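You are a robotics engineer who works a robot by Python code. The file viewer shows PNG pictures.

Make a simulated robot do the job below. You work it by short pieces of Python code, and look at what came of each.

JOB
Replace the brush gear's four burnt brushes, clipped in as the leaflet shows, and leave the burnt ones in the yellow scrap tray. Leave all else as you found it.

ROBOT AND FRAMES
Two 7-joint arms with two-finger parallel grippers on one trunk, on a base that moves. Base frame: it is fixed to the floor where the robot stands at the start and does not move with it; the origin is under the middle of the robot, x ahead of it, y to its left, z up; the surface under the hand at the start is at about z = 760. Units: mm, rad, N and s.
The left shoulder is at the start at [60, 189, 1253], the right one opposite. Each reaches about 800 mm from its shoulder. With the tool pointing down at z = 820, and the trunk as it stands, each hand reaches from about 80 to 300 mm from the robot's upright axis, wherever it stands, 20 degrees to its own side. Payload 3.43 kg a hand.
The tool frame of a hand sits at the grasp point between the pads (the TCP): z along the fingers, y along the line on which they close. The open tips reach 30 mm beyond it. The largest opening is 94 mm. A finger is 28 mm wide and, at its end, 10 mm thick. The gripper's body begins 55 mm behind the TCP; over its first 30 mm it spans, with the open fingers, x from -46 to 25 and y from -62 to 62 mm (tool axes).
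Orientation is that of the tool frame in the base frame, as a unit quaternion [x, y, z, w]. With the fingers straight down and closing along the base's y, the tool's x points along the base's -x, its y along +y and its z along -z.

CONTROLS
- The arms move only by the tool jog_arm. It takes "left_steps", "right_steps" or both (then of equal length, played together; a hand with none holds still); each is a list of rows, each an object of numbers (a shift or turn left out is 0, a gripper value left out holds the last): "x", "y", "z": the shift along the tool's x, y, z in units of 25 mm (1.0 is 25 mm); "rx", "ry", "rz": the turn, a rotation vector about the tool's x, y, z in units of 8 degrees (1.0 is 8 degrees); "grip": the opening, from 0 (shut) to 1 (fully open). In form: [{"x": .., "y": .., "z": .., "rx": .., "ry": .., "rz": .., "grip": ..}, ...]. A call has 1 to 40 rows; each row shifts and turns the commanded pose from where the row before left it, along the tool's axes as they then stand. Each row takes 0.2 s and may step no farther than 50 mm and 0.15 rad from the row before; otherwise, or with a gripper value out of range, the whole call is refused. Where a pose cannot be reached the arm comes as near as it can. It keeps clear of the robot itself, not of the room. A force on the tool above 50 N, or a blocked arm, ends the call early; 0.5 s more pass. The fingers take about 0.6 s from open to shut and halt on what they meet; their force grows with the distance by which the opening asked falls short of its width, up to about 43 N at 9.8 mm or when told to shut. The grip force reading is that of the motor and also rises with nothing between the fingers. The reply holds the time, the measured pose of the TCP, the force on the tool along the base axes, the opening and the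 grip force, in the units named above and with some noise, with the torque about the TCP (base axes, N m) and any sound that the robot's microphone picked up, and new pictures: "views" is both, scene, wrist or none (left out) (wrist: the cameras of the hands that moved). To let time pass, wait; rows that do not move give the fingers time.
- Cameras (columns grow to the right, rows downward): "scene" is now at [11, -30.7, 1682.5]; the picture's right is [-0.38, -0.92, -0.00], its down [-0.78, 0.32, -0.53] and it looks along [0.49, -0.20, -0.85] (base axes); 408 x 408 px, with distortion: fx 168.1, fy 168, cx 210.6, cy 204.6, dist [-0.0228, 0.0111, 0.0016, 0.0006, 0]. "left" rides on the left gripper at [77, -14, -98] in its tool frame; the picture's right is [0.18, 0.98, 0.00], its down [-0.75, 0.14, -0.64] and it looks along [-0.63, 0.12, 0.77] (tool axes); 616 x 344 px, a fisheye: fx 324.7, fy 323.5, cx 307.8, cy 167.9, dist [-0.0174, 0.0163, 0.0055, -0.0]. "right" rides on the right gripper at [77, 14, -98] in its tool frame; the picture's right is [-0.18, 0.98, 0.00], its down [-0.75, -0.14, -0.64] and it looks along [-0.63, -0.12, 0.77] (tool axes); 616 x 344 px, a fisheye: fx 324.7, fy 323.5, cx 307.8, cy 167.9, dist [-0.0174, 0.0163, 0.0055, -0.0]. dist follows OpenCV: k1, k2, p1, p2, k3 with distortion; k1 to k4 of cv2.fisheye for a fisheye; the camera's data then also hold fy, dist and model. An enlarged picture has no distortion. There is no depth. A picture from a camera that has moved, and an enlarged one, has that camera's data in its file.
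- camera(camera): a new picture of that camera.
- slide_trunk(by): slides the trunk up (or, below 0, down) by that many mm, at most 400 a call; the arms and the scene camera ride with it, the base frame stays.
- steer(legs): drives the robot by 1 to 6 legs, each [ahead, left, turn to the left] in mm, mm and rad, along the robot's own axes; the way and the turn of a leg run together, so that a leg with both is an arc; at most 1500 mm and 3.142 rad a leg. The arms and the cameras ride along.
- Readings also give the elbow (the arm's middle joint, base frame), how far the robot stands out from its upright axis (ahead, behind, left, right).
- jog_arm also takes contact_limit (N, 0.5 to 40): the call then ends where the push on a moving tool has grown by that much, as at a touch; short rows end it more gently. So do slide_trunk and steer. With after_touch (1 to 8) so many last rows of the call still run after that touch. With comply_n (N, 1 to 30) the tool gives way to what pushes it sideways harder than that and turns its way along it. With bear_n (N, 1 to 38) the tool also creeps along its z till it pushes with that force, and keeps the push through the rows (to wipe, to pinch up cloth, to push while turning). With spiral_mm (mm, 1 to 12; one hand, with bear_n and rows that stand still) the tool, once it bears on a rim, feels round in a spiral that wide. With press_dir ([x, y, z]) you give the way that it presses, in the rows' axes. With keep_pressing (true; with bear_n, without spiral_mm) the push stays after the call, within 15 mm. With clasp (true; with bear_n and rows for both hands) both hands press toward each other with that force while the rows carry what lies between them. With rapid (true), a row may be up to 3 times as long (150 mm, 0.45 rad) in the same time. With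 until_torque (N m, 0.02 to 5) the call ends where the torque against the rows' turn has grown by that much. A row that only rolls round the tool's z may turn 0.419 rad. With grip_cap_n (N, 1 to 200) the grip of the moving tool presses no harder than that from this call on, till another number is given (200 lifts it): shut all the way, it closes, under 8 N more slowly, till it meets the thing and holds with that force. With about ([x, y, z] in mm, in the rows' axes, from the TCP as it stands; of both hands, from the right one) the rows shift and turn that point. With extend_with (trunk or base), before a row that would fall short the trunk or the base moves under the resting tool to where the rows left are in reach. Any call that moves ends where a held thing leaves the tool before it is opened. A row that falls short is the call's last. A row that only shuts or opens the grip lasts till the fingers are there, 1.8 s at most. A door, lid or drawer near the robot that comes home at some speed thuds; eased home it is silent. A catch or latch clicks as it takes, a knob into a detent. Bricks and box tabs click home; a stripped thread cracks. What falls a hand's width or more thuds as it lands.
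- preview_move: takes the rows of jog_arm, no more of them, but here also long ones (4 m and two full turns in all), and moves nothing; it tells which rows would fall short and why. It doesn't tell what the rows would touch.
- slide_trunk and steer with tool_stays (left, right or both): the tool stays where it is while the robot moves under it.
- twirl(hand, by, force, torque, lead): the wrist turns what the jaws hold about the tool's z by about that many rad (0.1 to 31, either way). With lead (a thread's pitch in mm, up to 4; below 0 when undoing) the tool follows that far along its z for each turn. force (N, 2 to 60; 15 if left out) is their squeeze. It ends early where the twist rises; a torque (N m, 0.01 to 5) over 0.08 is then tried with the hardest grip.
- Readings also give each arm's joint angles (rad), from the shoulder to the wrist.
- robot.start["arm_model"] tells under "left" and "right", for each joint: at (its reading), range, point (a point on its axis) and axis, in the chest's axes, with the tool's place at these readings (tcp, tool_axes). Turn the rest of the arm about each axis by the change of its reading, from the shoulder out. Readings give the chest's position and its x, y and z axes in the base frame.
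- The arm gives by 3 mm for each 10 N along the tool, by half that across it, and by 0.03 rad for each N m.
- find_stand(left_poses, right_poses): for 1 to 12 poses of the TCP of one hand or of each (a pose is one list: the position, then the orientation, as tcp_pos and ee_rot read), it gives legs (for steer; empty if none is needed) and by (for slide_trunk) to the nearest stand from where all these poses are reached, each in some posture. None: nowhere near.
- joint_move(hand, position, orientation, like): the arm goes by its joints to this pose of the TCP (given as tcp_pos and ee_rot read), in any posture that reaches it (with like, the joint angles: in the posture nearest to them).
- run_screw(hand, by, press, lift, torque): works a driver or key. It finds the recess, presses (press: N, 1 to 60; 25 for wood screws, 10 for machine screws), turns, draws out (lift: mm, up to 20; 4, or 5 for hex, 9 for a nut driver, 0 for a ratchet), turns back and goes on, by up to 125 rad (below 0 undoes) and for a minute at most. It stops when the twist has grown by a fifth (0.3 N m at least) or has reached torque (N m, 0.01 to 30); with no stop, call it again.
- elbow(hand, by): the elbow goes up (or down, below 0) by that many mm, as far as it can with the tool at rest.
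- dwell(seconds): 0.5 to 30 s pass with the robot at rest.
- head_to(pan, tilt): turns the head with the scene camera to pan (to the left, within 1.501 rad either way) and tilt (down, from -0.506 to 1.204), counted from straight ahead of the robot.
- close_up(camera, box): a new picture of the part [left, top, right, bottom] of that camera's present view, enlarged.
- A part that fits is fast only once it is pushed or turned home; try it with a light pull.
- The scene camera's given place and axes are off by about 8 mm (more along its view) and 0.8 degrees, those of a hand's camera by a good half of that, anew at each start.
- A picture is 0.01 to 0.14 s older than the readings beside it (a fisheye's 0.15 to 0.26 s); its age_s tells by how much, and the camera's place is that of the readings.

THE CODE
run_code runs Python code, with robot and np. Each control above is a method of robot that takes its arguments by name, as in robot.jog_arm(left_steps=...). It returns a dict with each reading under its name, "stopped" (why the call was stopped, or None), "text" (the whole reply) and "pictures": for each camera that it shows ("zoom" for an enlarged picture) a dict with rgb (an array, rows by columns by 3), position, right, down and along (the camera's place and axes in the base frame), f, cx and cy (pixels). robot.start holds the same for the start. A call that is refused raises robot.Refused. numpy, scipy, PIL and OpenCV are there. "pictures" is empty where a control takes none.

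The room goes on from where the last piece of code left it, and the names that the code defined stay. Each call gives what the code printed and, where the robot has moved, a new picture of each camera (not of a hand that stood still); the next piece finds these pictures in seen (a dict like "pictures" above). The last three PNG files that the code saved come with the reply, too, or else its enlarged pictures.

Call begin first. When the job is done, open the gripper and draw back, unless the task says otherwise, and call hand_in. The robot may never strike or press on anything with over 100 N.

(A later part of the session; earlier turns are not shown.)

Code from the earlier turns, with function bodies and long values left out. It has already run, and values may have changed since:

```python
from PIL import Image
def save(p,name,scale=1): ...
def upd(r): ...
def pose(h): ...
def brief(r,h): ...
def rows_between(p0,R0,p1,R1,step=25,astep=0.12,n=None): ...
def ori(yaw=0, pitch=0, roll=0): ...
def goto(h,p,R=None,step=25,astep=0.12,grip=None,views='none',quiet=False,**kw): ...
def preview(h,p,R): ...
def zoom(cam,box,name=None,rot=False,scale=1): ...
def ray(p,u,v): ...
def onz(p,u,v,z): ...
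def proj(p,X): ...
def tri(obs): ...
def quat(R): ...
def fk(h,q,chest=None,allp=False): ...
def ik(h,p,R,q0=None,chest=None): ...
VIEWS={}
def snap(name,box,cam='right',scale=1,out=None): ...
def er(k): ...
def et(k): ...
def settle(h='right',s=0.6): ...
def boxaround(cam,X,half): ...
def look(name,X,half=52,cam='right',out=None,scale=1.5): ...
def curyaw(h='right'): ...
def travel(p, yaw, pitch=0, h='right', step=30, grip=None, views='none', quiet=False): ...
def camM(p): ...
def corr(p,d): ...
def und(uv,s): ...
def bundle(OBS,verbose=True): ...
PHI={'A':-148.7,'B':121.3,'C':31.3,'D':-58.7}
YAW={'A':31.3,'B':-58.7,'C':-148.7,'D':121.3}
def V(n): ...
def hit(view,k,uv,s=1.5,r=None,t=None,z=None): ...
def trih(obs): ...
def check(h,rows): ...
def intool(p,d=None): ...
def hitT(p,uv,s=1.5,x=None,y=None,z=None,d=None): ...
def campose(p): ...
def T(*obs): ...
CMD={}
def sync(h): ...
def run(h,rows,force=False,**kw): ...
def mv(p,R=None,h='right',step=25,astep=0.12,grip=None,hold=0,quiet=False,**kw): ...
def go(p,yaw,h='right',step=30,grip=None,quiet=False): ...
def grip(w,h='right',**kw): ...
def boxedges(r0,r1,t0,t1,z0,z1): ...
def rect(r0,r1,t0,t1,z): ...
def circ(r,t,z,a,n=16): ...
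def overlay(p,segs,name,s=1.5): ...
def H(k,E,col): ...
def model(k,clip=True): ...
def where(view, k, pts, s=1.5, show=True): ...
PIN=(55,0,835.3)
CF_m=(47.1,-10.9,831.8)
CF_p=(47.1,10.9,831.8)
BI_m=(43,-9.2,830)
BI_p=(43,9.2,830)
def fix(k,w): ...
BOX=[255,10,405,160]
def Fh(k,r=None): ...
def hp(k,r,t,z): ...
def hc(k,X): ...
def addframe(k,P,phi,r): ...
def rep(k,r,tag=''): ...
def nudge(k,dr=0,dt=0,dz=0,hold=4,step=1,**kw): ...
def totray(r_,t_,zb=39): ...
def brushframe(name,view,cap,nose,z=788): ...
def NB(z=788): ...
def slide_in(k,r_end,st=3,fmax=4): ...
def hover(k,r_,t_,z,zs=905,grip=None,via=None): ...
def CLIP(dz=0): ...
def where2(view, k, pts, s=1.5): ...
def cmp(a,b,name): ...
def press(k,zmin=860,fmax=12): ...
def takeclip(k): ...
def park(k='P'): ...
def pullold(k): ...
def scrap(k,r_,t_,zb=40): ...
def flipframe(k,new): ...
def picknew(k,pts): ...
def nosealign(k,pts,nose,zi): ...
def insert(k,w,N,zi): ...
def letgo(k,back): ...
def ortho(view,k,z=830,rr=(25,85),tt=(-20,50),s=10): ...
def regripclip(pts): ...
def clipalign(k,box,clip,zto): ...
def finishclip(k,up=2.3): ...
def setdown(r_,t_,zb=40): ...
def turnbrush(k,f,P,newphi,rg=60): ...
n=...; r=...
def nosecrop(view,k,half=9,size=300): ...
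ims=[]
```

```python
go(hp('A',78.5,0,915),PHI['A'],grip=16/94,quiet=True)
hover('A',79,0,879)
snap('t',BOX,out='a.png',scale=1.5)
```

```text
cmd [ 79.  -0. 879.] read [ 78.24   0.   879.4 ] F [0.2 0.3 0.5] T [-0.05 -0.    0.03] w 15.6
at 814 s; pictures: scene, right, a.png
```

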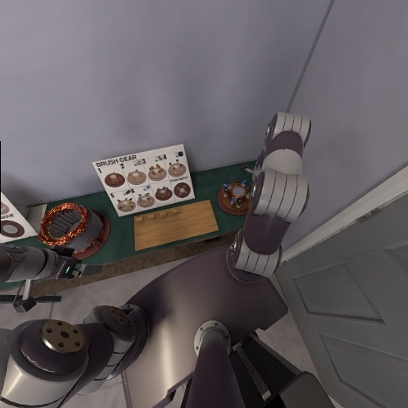

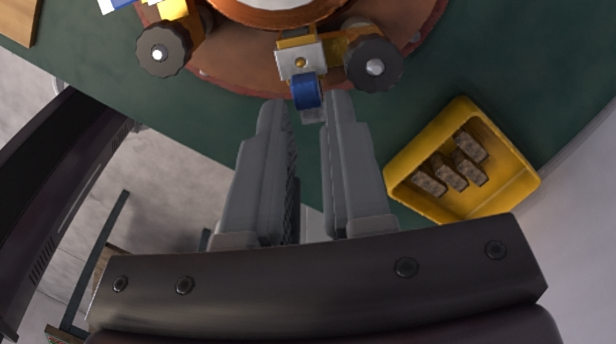

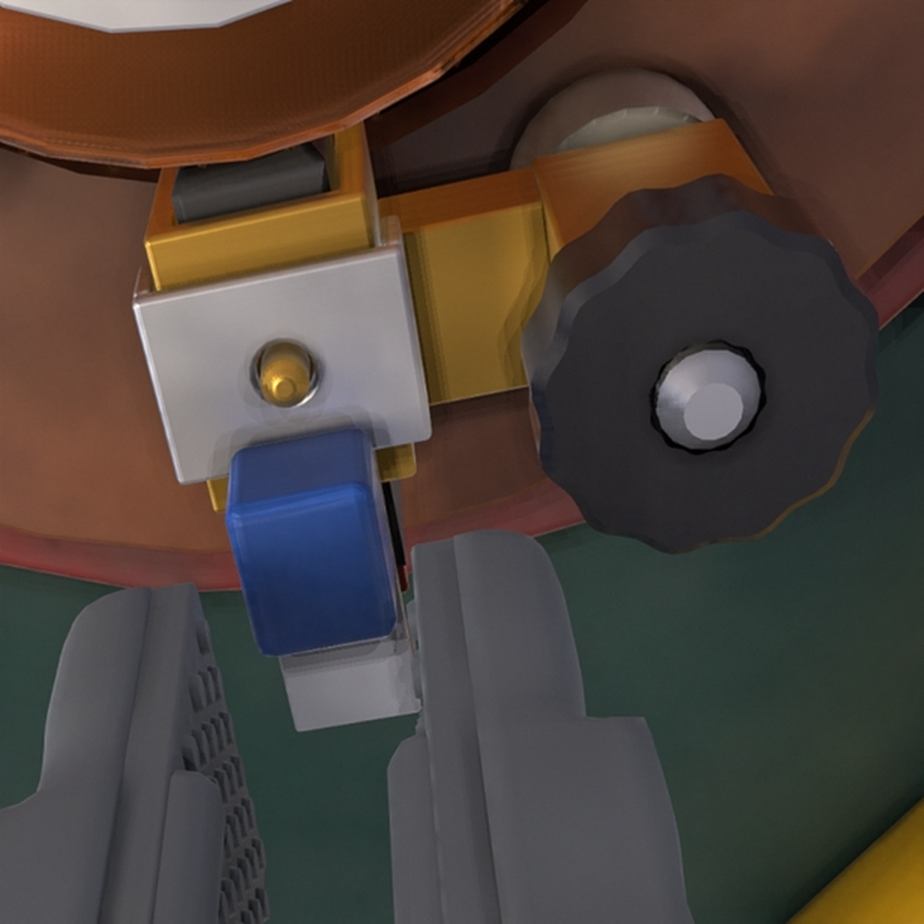

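```python
w,q=where('t','A',[(PIN,(285,389)),(CF_m,(133,302)),(CF_p,(404,247)),(BI_m,(145,239)),(BI_p,(372,193))])
fix('A',w)
mv(hp('A',78.5,0,877),step=3,hold=1,quiet=True)
r=mv(hp('A',78.5,0,864.8),step=3,hold=3,contact_limit=3,quiet=True);rep('A',r)
if not r['stopped']:
    r=grip(0);rep('A',r)
    snap('t0',BOX,out='b.png',scale=1.5)
    for i in range(4):
        F=Fh('A')[0]
        r=nudge('A',dr=-0.4,dt=np.clip(0.15*F[1],-.3,.3) if abs(F[1])>1.5 else 0,hold=4)
        if Fh('A')[0][0]>3.5:break
    snap('t',BOX,out='a.png',scale=1.5)
```

```text
TCP in A [ 77.34  -0.15 879.93] cmd [ 79.  -0. 879.] read [ 78.24   0.   879.4 ] cam [ 78.14   0.06 880.72] res [ 0.6 -0.1  0.2 -0.8 -0.4  1.7 -1.3 -1.1  0.6 -0.2] rot err mrad [-1.47 -1.83  4.9 ]
 cmd [ 78.5  -0.  864.8] read [ 79.54  -0.55 864.8 ] F [ 0.4  0.  -1. ] T [-0.    0.01 -0.01] w 15.6  
t 818.0 right pos [409.2, -468.3, 864.8] q [0.963, 0.268, -0.001, 0.0] F [-1.1, 1.2, 0.1] T [0.06, 0.05, 0.0] w 10.7 ff 42.4 stop None
 cmd [ 78.5  -0.  864.8] read [ 79.67  -1.1  864.8 ] F [ 0.3 -1.6  0.1] T [-0.08 -0.01  0.  ] w 10.7  
 cmd [ 78.1   -0.24 864.8 ] read [ 79.73  -1.02 864.8 ] F [ 0.6 -1.5  0.6] T [-0.01 -0.05  0.05] w 10.7  
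 cmd [ 77.7   -0.47 864.8 ] read [ 78.87   0.09 863.6 ] F [ 2.3 -2.1  0.1] T [-0.02 -0.05 -0.03] w 10.7  
 cmd [ 77.3   -0.77 864.8 ] read [ 78.79   0.14 863.6 ] F [ 2.4 -1.4 -0.8] T [-0.06 -0.08 -0.05] w 10.7  
 cmd [ 76.9   -0.77 864.8 ] read [ 78.51   0.07 863.6 ] F [ 2.8 -0.9 -0.9] T [-0.06 -0.13 -0.07] w 10.7
at 822 s; pictures: scene, right, b.png, a.png
```

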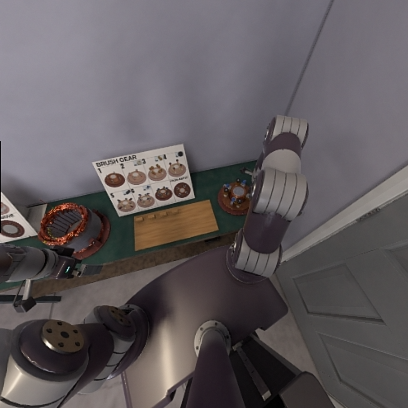

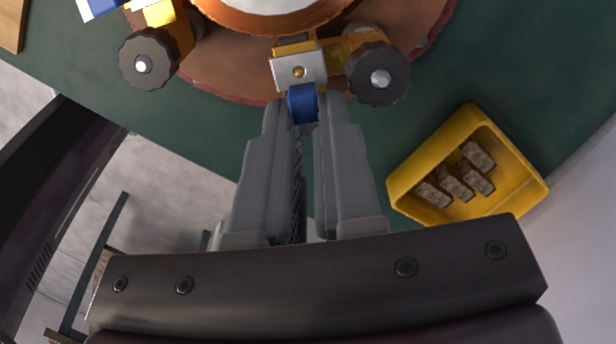

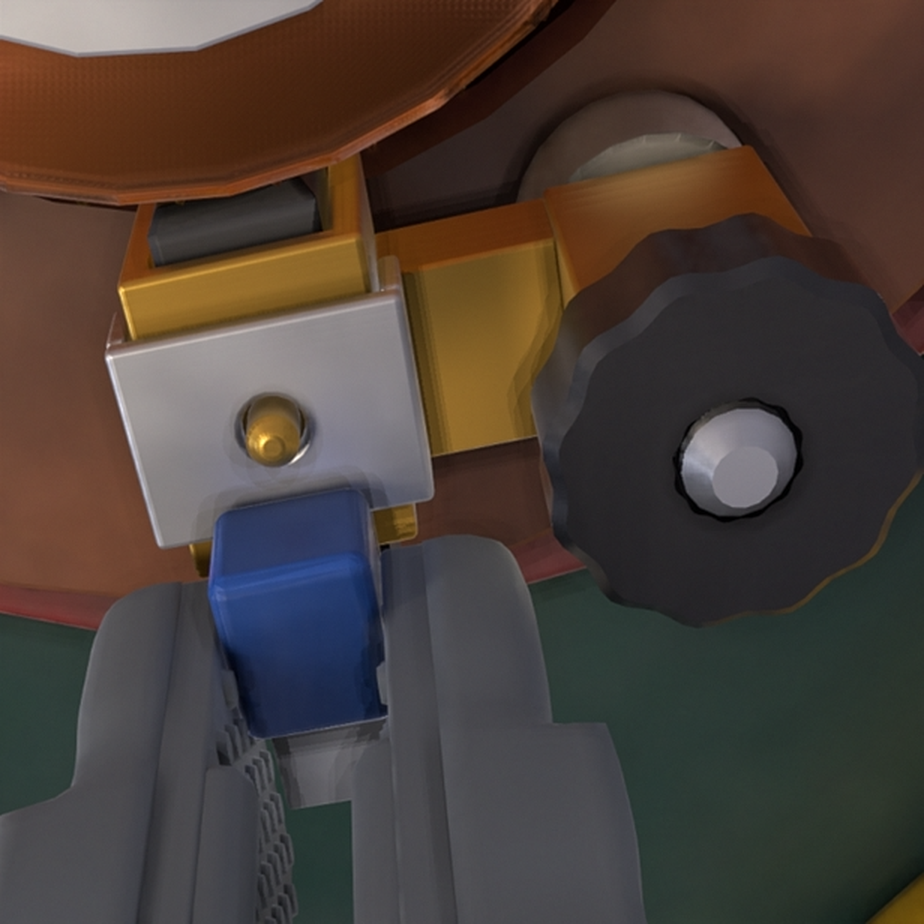

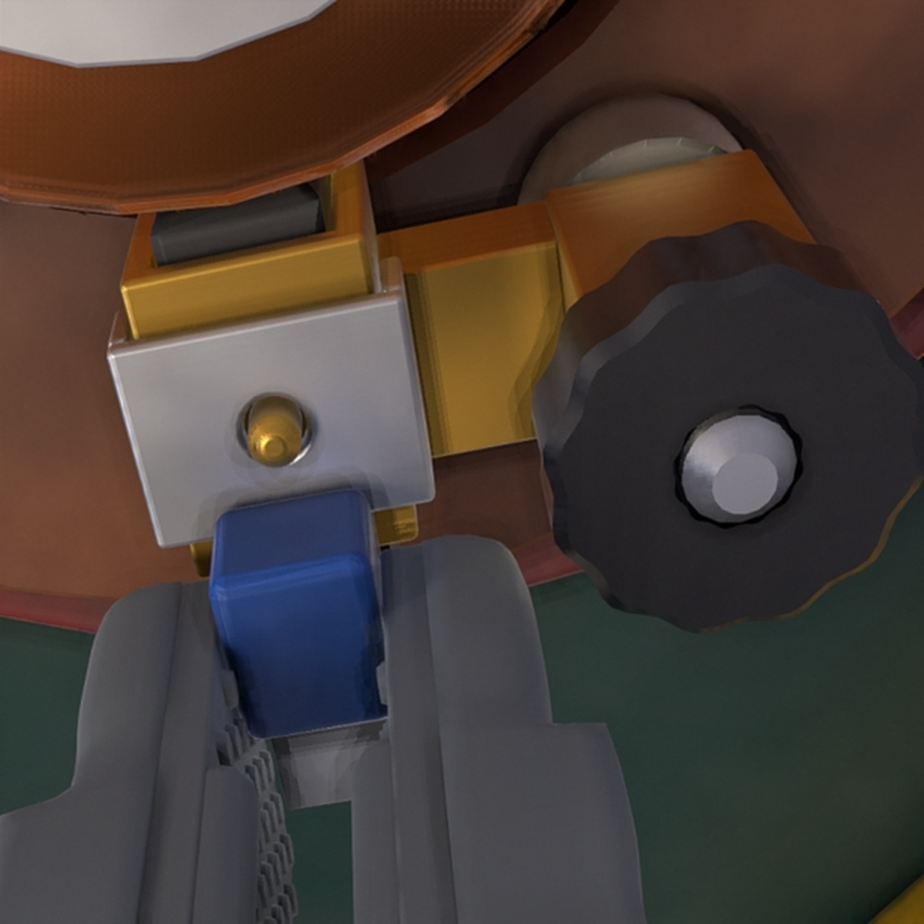

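```python
nudge('A',dr=-0.3,hold=4)
nudge('A',dr=1.0,hold=4)
n=0
for i in range(4):
    if Fh('A')[0][2]<-1.8:break
    r=nudge('A',dz=0.4,hold=4);n+=0.4
    if 'pop' in r['text']:break
finishclip('A',-n-0.3)
save(np.hstack([ortho('clipA_ref','A'),ortho('A_done','A')]),'a.png')
```

```text
cmd [ 76.6   -0.77 864.8 ] read [ 78.51   0.07 863.6 ] F [ 3.3 -0.9  0.6] T [-0.04 -0.07 -0.07] w 10.7  
 cmd [ 77.6   -0.77 864.8 ] read [ 78.65   0.1  863.5 ] F [ 0.9 -0.2  0.4] T [-0.03 -0.02 -0.01] w 10.7  
 cmd [ 77.6   -0.77 865.2 ] read [ 78.65   0.1  863.5 ] F [-0.3  0.2  0.9] T [ 0.03 -0.01  0.  ] w 10.7  
 cmd [ 77.6   -0.77 865.6 ] read [ 78.65   0.1  863.5 ] F [0.6 0.2 0.5] T [-0.06 -0.01 -0.01] w 10.7  
 cmd [ 77.6   -0.77 866.  ] read [ 78.46  -0.01 863.6 ] F [ 1.9  1.5 -2.7] T [ 0.02 -0.06 -0.05] w 10.7  
 cmd [ 77.6   -0.77 864.5 ] read [ 78.6    0.02 863.5 ] F [-0.   0.1  0.4] T [ 0.02 -0.02 -0.01] w 10.7  
t 830.1 right pos [409.9, -468.0, 864.1] q [0.963, 0.268, -0.001, 0.001] F [-0.3, -0.4, 0.0] T [-0.01, 0.01, -0.04] w 15.7 ff 0.0 stop None
 cmd [ 77.6   -0.77 864.5 ] read [ 78.92  -0.99 864.1 ] F [0.5 0.2 0. ] T [ 0.   -0.01 -0.04] w 15.7  
 cmd [ 77.6   -0.77 882.5 ] read [ 78.65   0.1  883.  ] F [ 0.2 -0.  -1.3] T [ 0.    0.   -0.02] w 15.7
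at 832 s; pictures: scene, right, b.png, a.png
```

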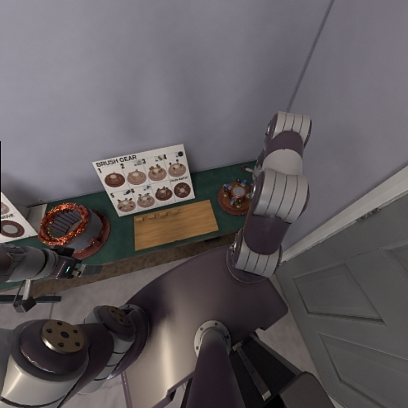

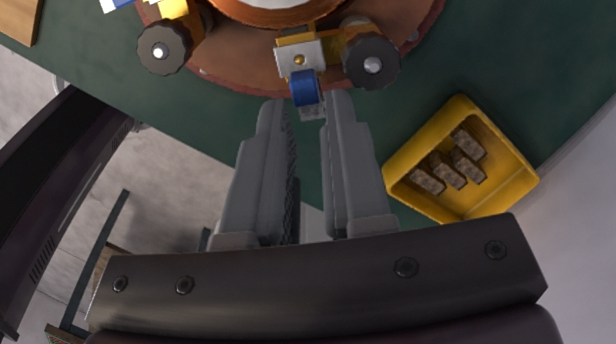

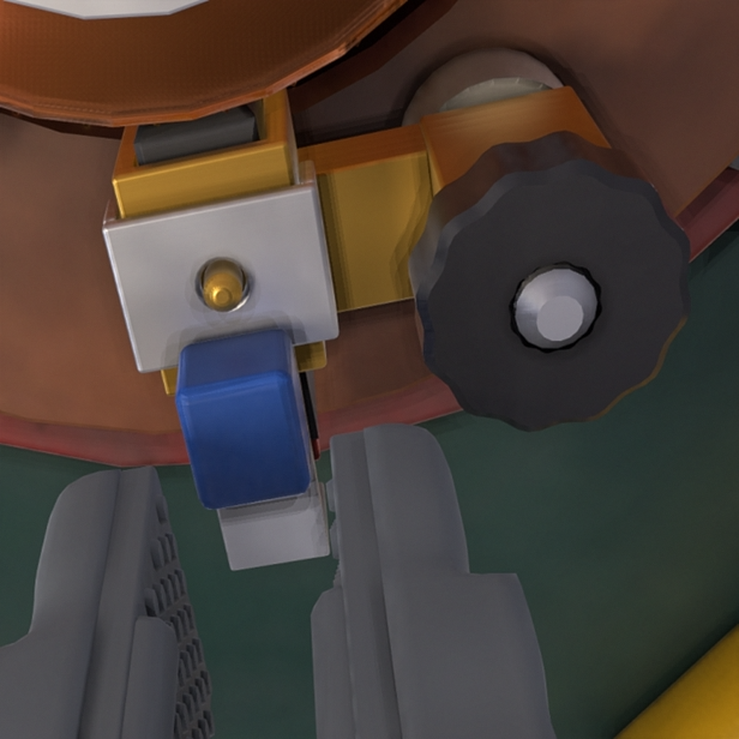

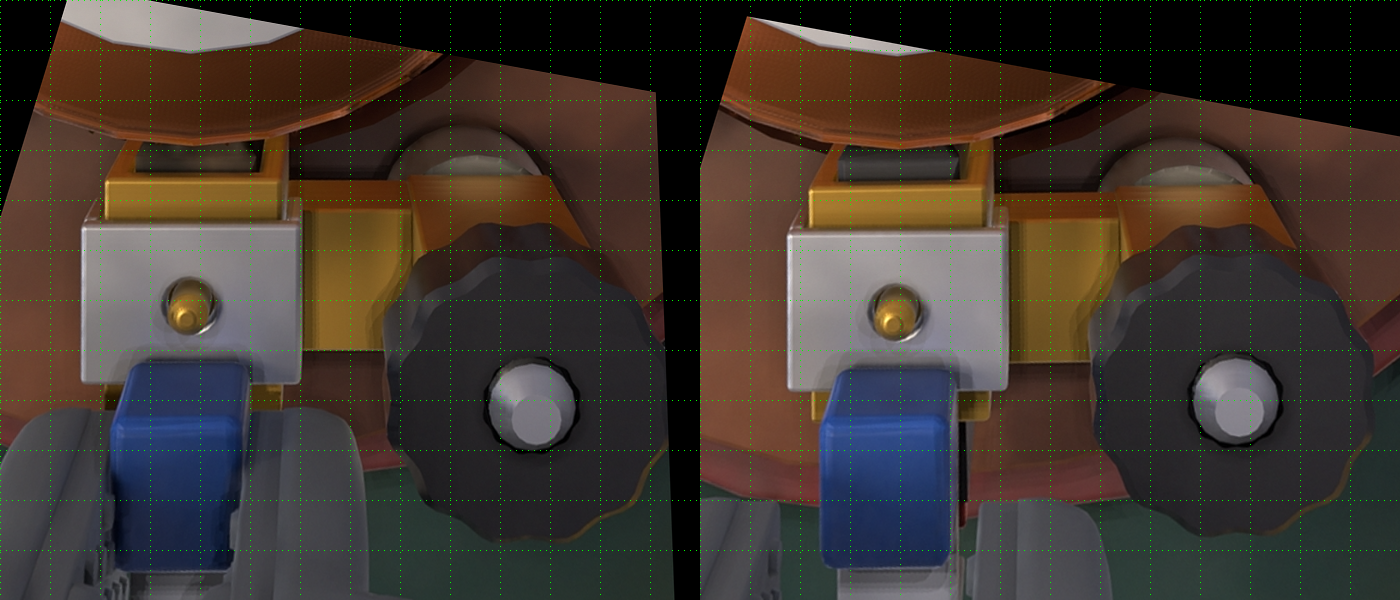

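```python
save(np.hstack([np.vstack([ortho('clip%s_ref'%k,k,rr=(32,75),tt=(-15,35)),ortho(k+'_done',k,rr=(32,75),tt=(-15,35))]) for k in'BCD']),'b.png')
mv(CMD['right'][0]*[1,1,0]+[0,0,940],quiet=True)
go([370,-400,990],0,grip=1.0);settle()
snap('final1',[20,10,420,250],out='a.png',scale=2.2)
r=upd(robot.head_to(pan=-0.3,tilt=1.0))
print(r['text'])
```

```text
t 837.2 right pos [368.5, -401.4, 988.4] q [0.0, 1.0, 0.001, 0.003] F [-0.3, -0.2, 0.1] T [-0.01, -0.01, 0.01] w 93.6 ff 0.1 stop None
t: 838.9
left_tcp_pos: [379.7, 259.9, 1041.6]
left_ee_rot: [0.381, 0.92, -0.03, 0.083]
left_contact_force: [0.1, 0.1, -0.1]
left_wrist_torque: [0.0, 0.0, 0.0]
left_grip_width: 93.8
left_finger_force: 0.0
left_joint angles: [0.463, -0.073, 0.358, 2.313, 0.344, 0.504, -1.546]
left_elbow: [198.9, 209.4, 1458.3]
right_tcp_pos: [368.7, -401.6, 988.3]
right_ee_rot: [0.002, 1.0, 0.0, 0.003]
right_contact_force: [0.1, 0.8, -0.1]
right_wrist_torque: [0.01, 0.0, 0.02]
right_grip_width: 93.6
right_finger_force: 0.1
right_joint angles: [0.728, 0.037, 0.684, 1.888, 0.007, 0.527, -0.731]
right_elbow: [242.5, -288.9, 1409.7]
trunk travel left (down, up): [-729.0, 261.0]
robot x, y, heading: [79.8, -10.5, 0.006]
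stands out: [353.0, 240.0, 349.0, 453.0]
chest position: [81.3, -9.4, 1155.4]
chest axes: [[1.0, 0.0, -0.0006], [0.0, 1.0, 0.0003], [0.0006, -0.0003, 1.0]]
head pan, tilt: [-0.298, 1.0]
at 839 s; pictures: scene, right, b.png, a.png
```

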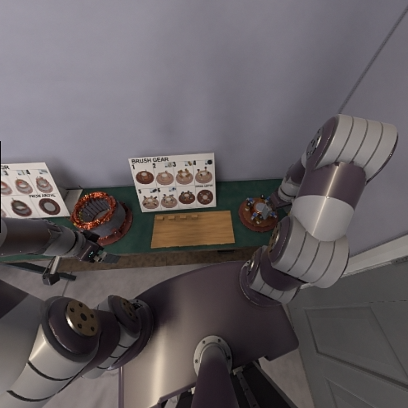

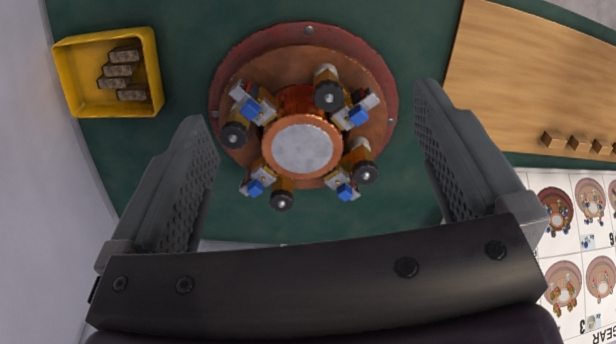

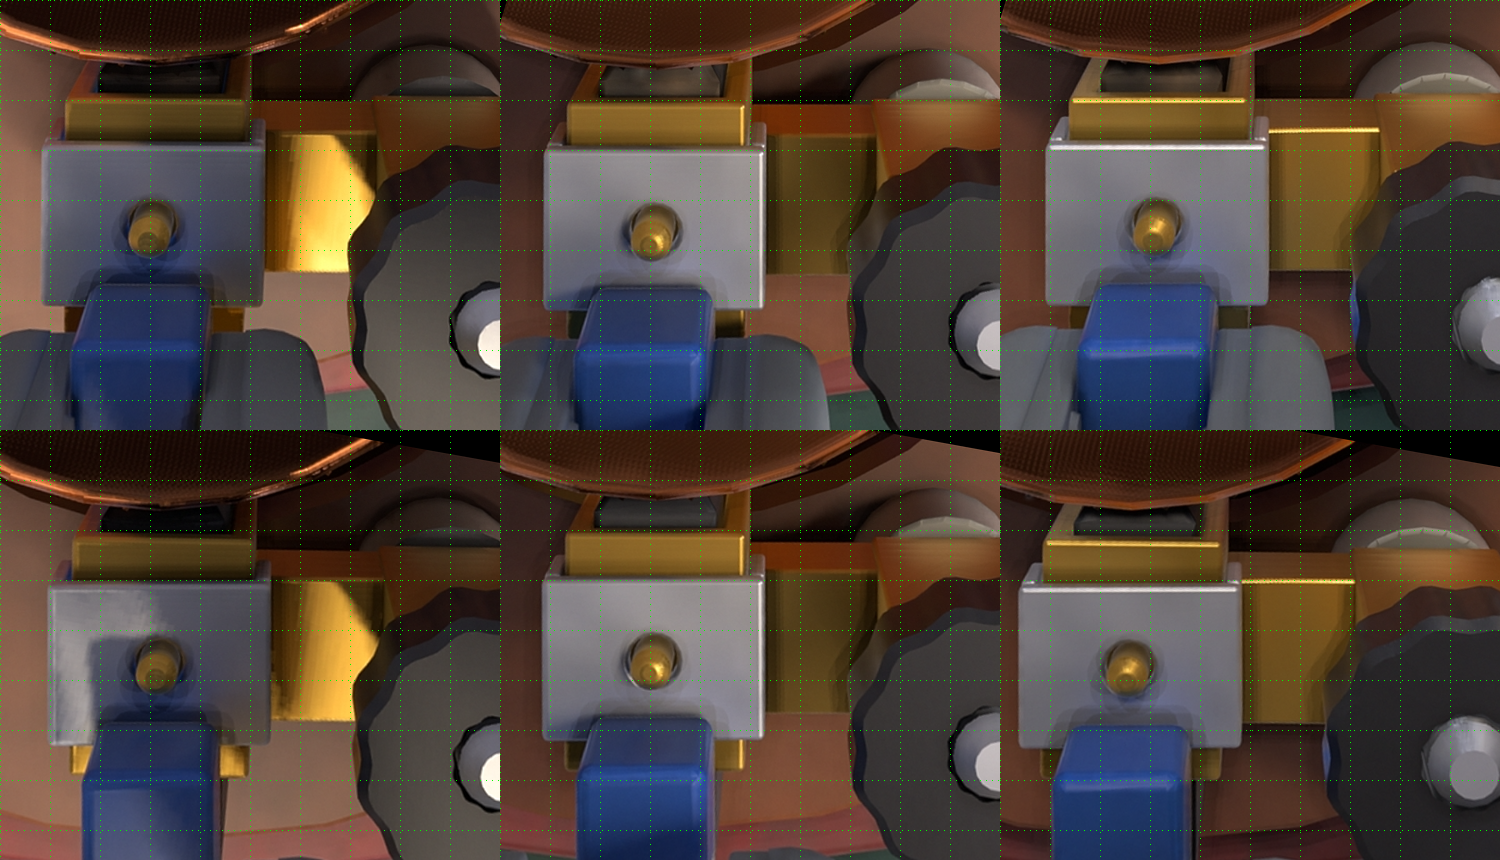

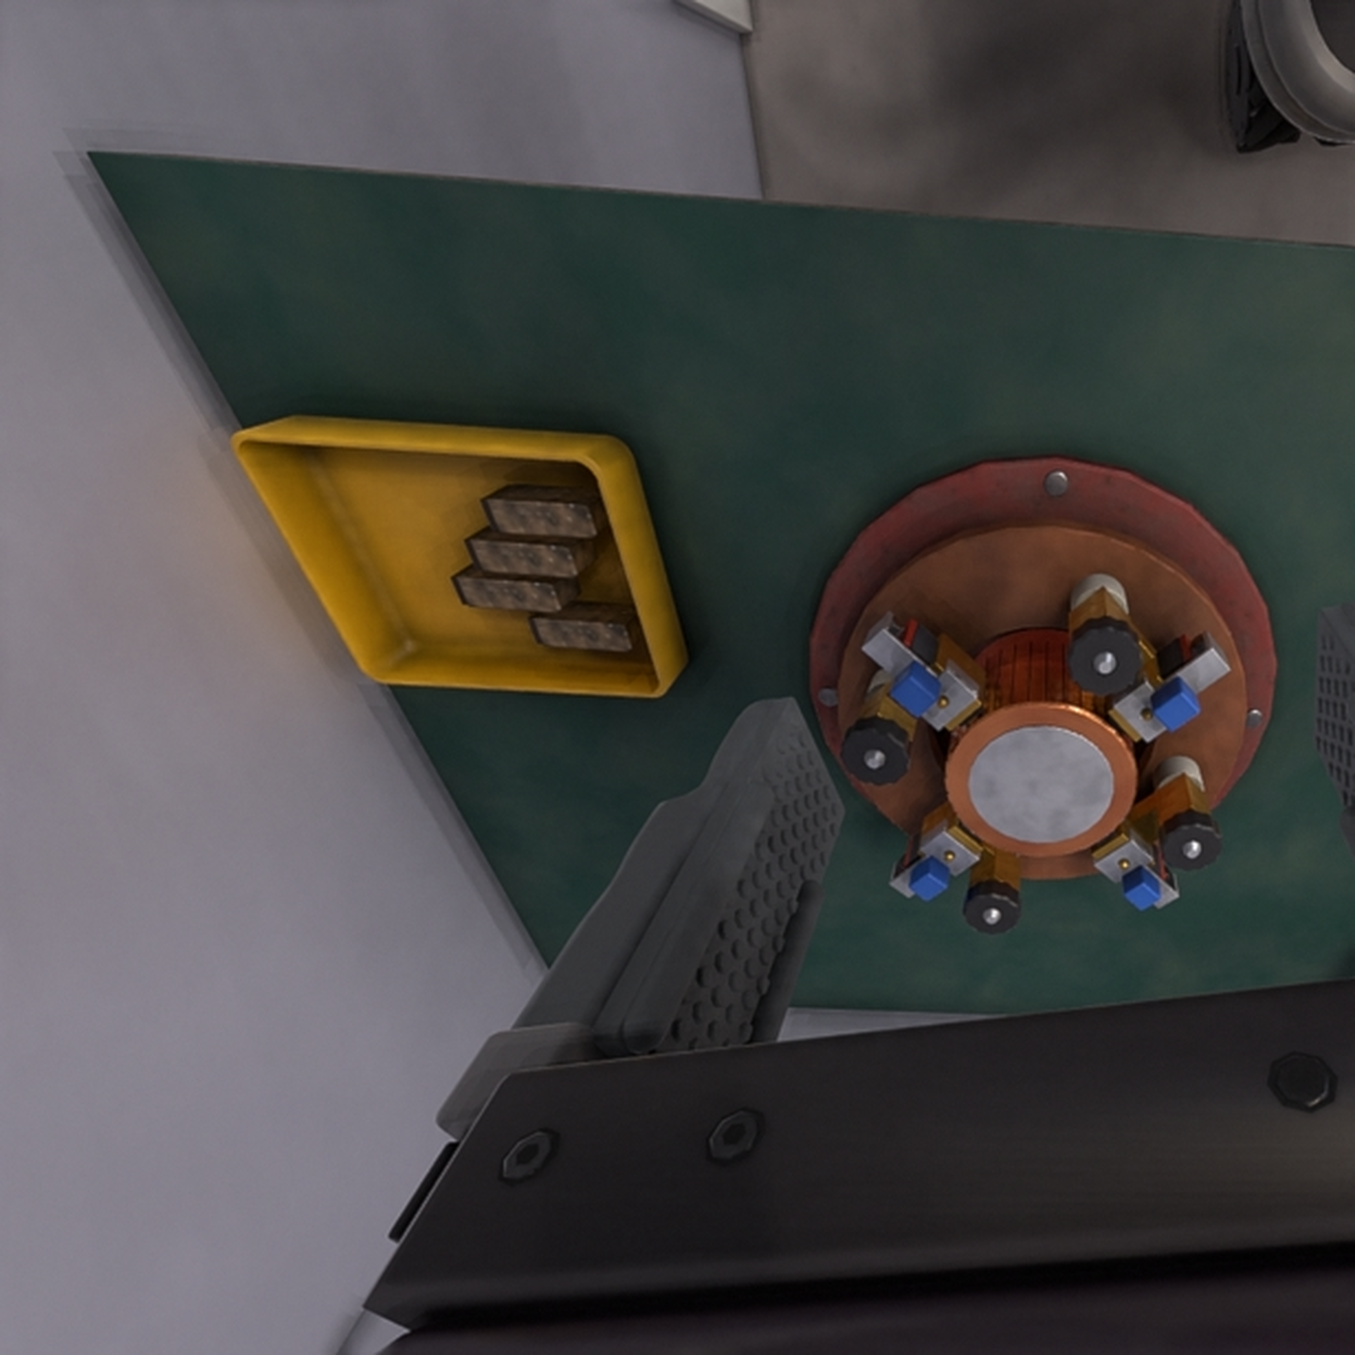

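Request:
hand_in()

```text
Handed in.
```

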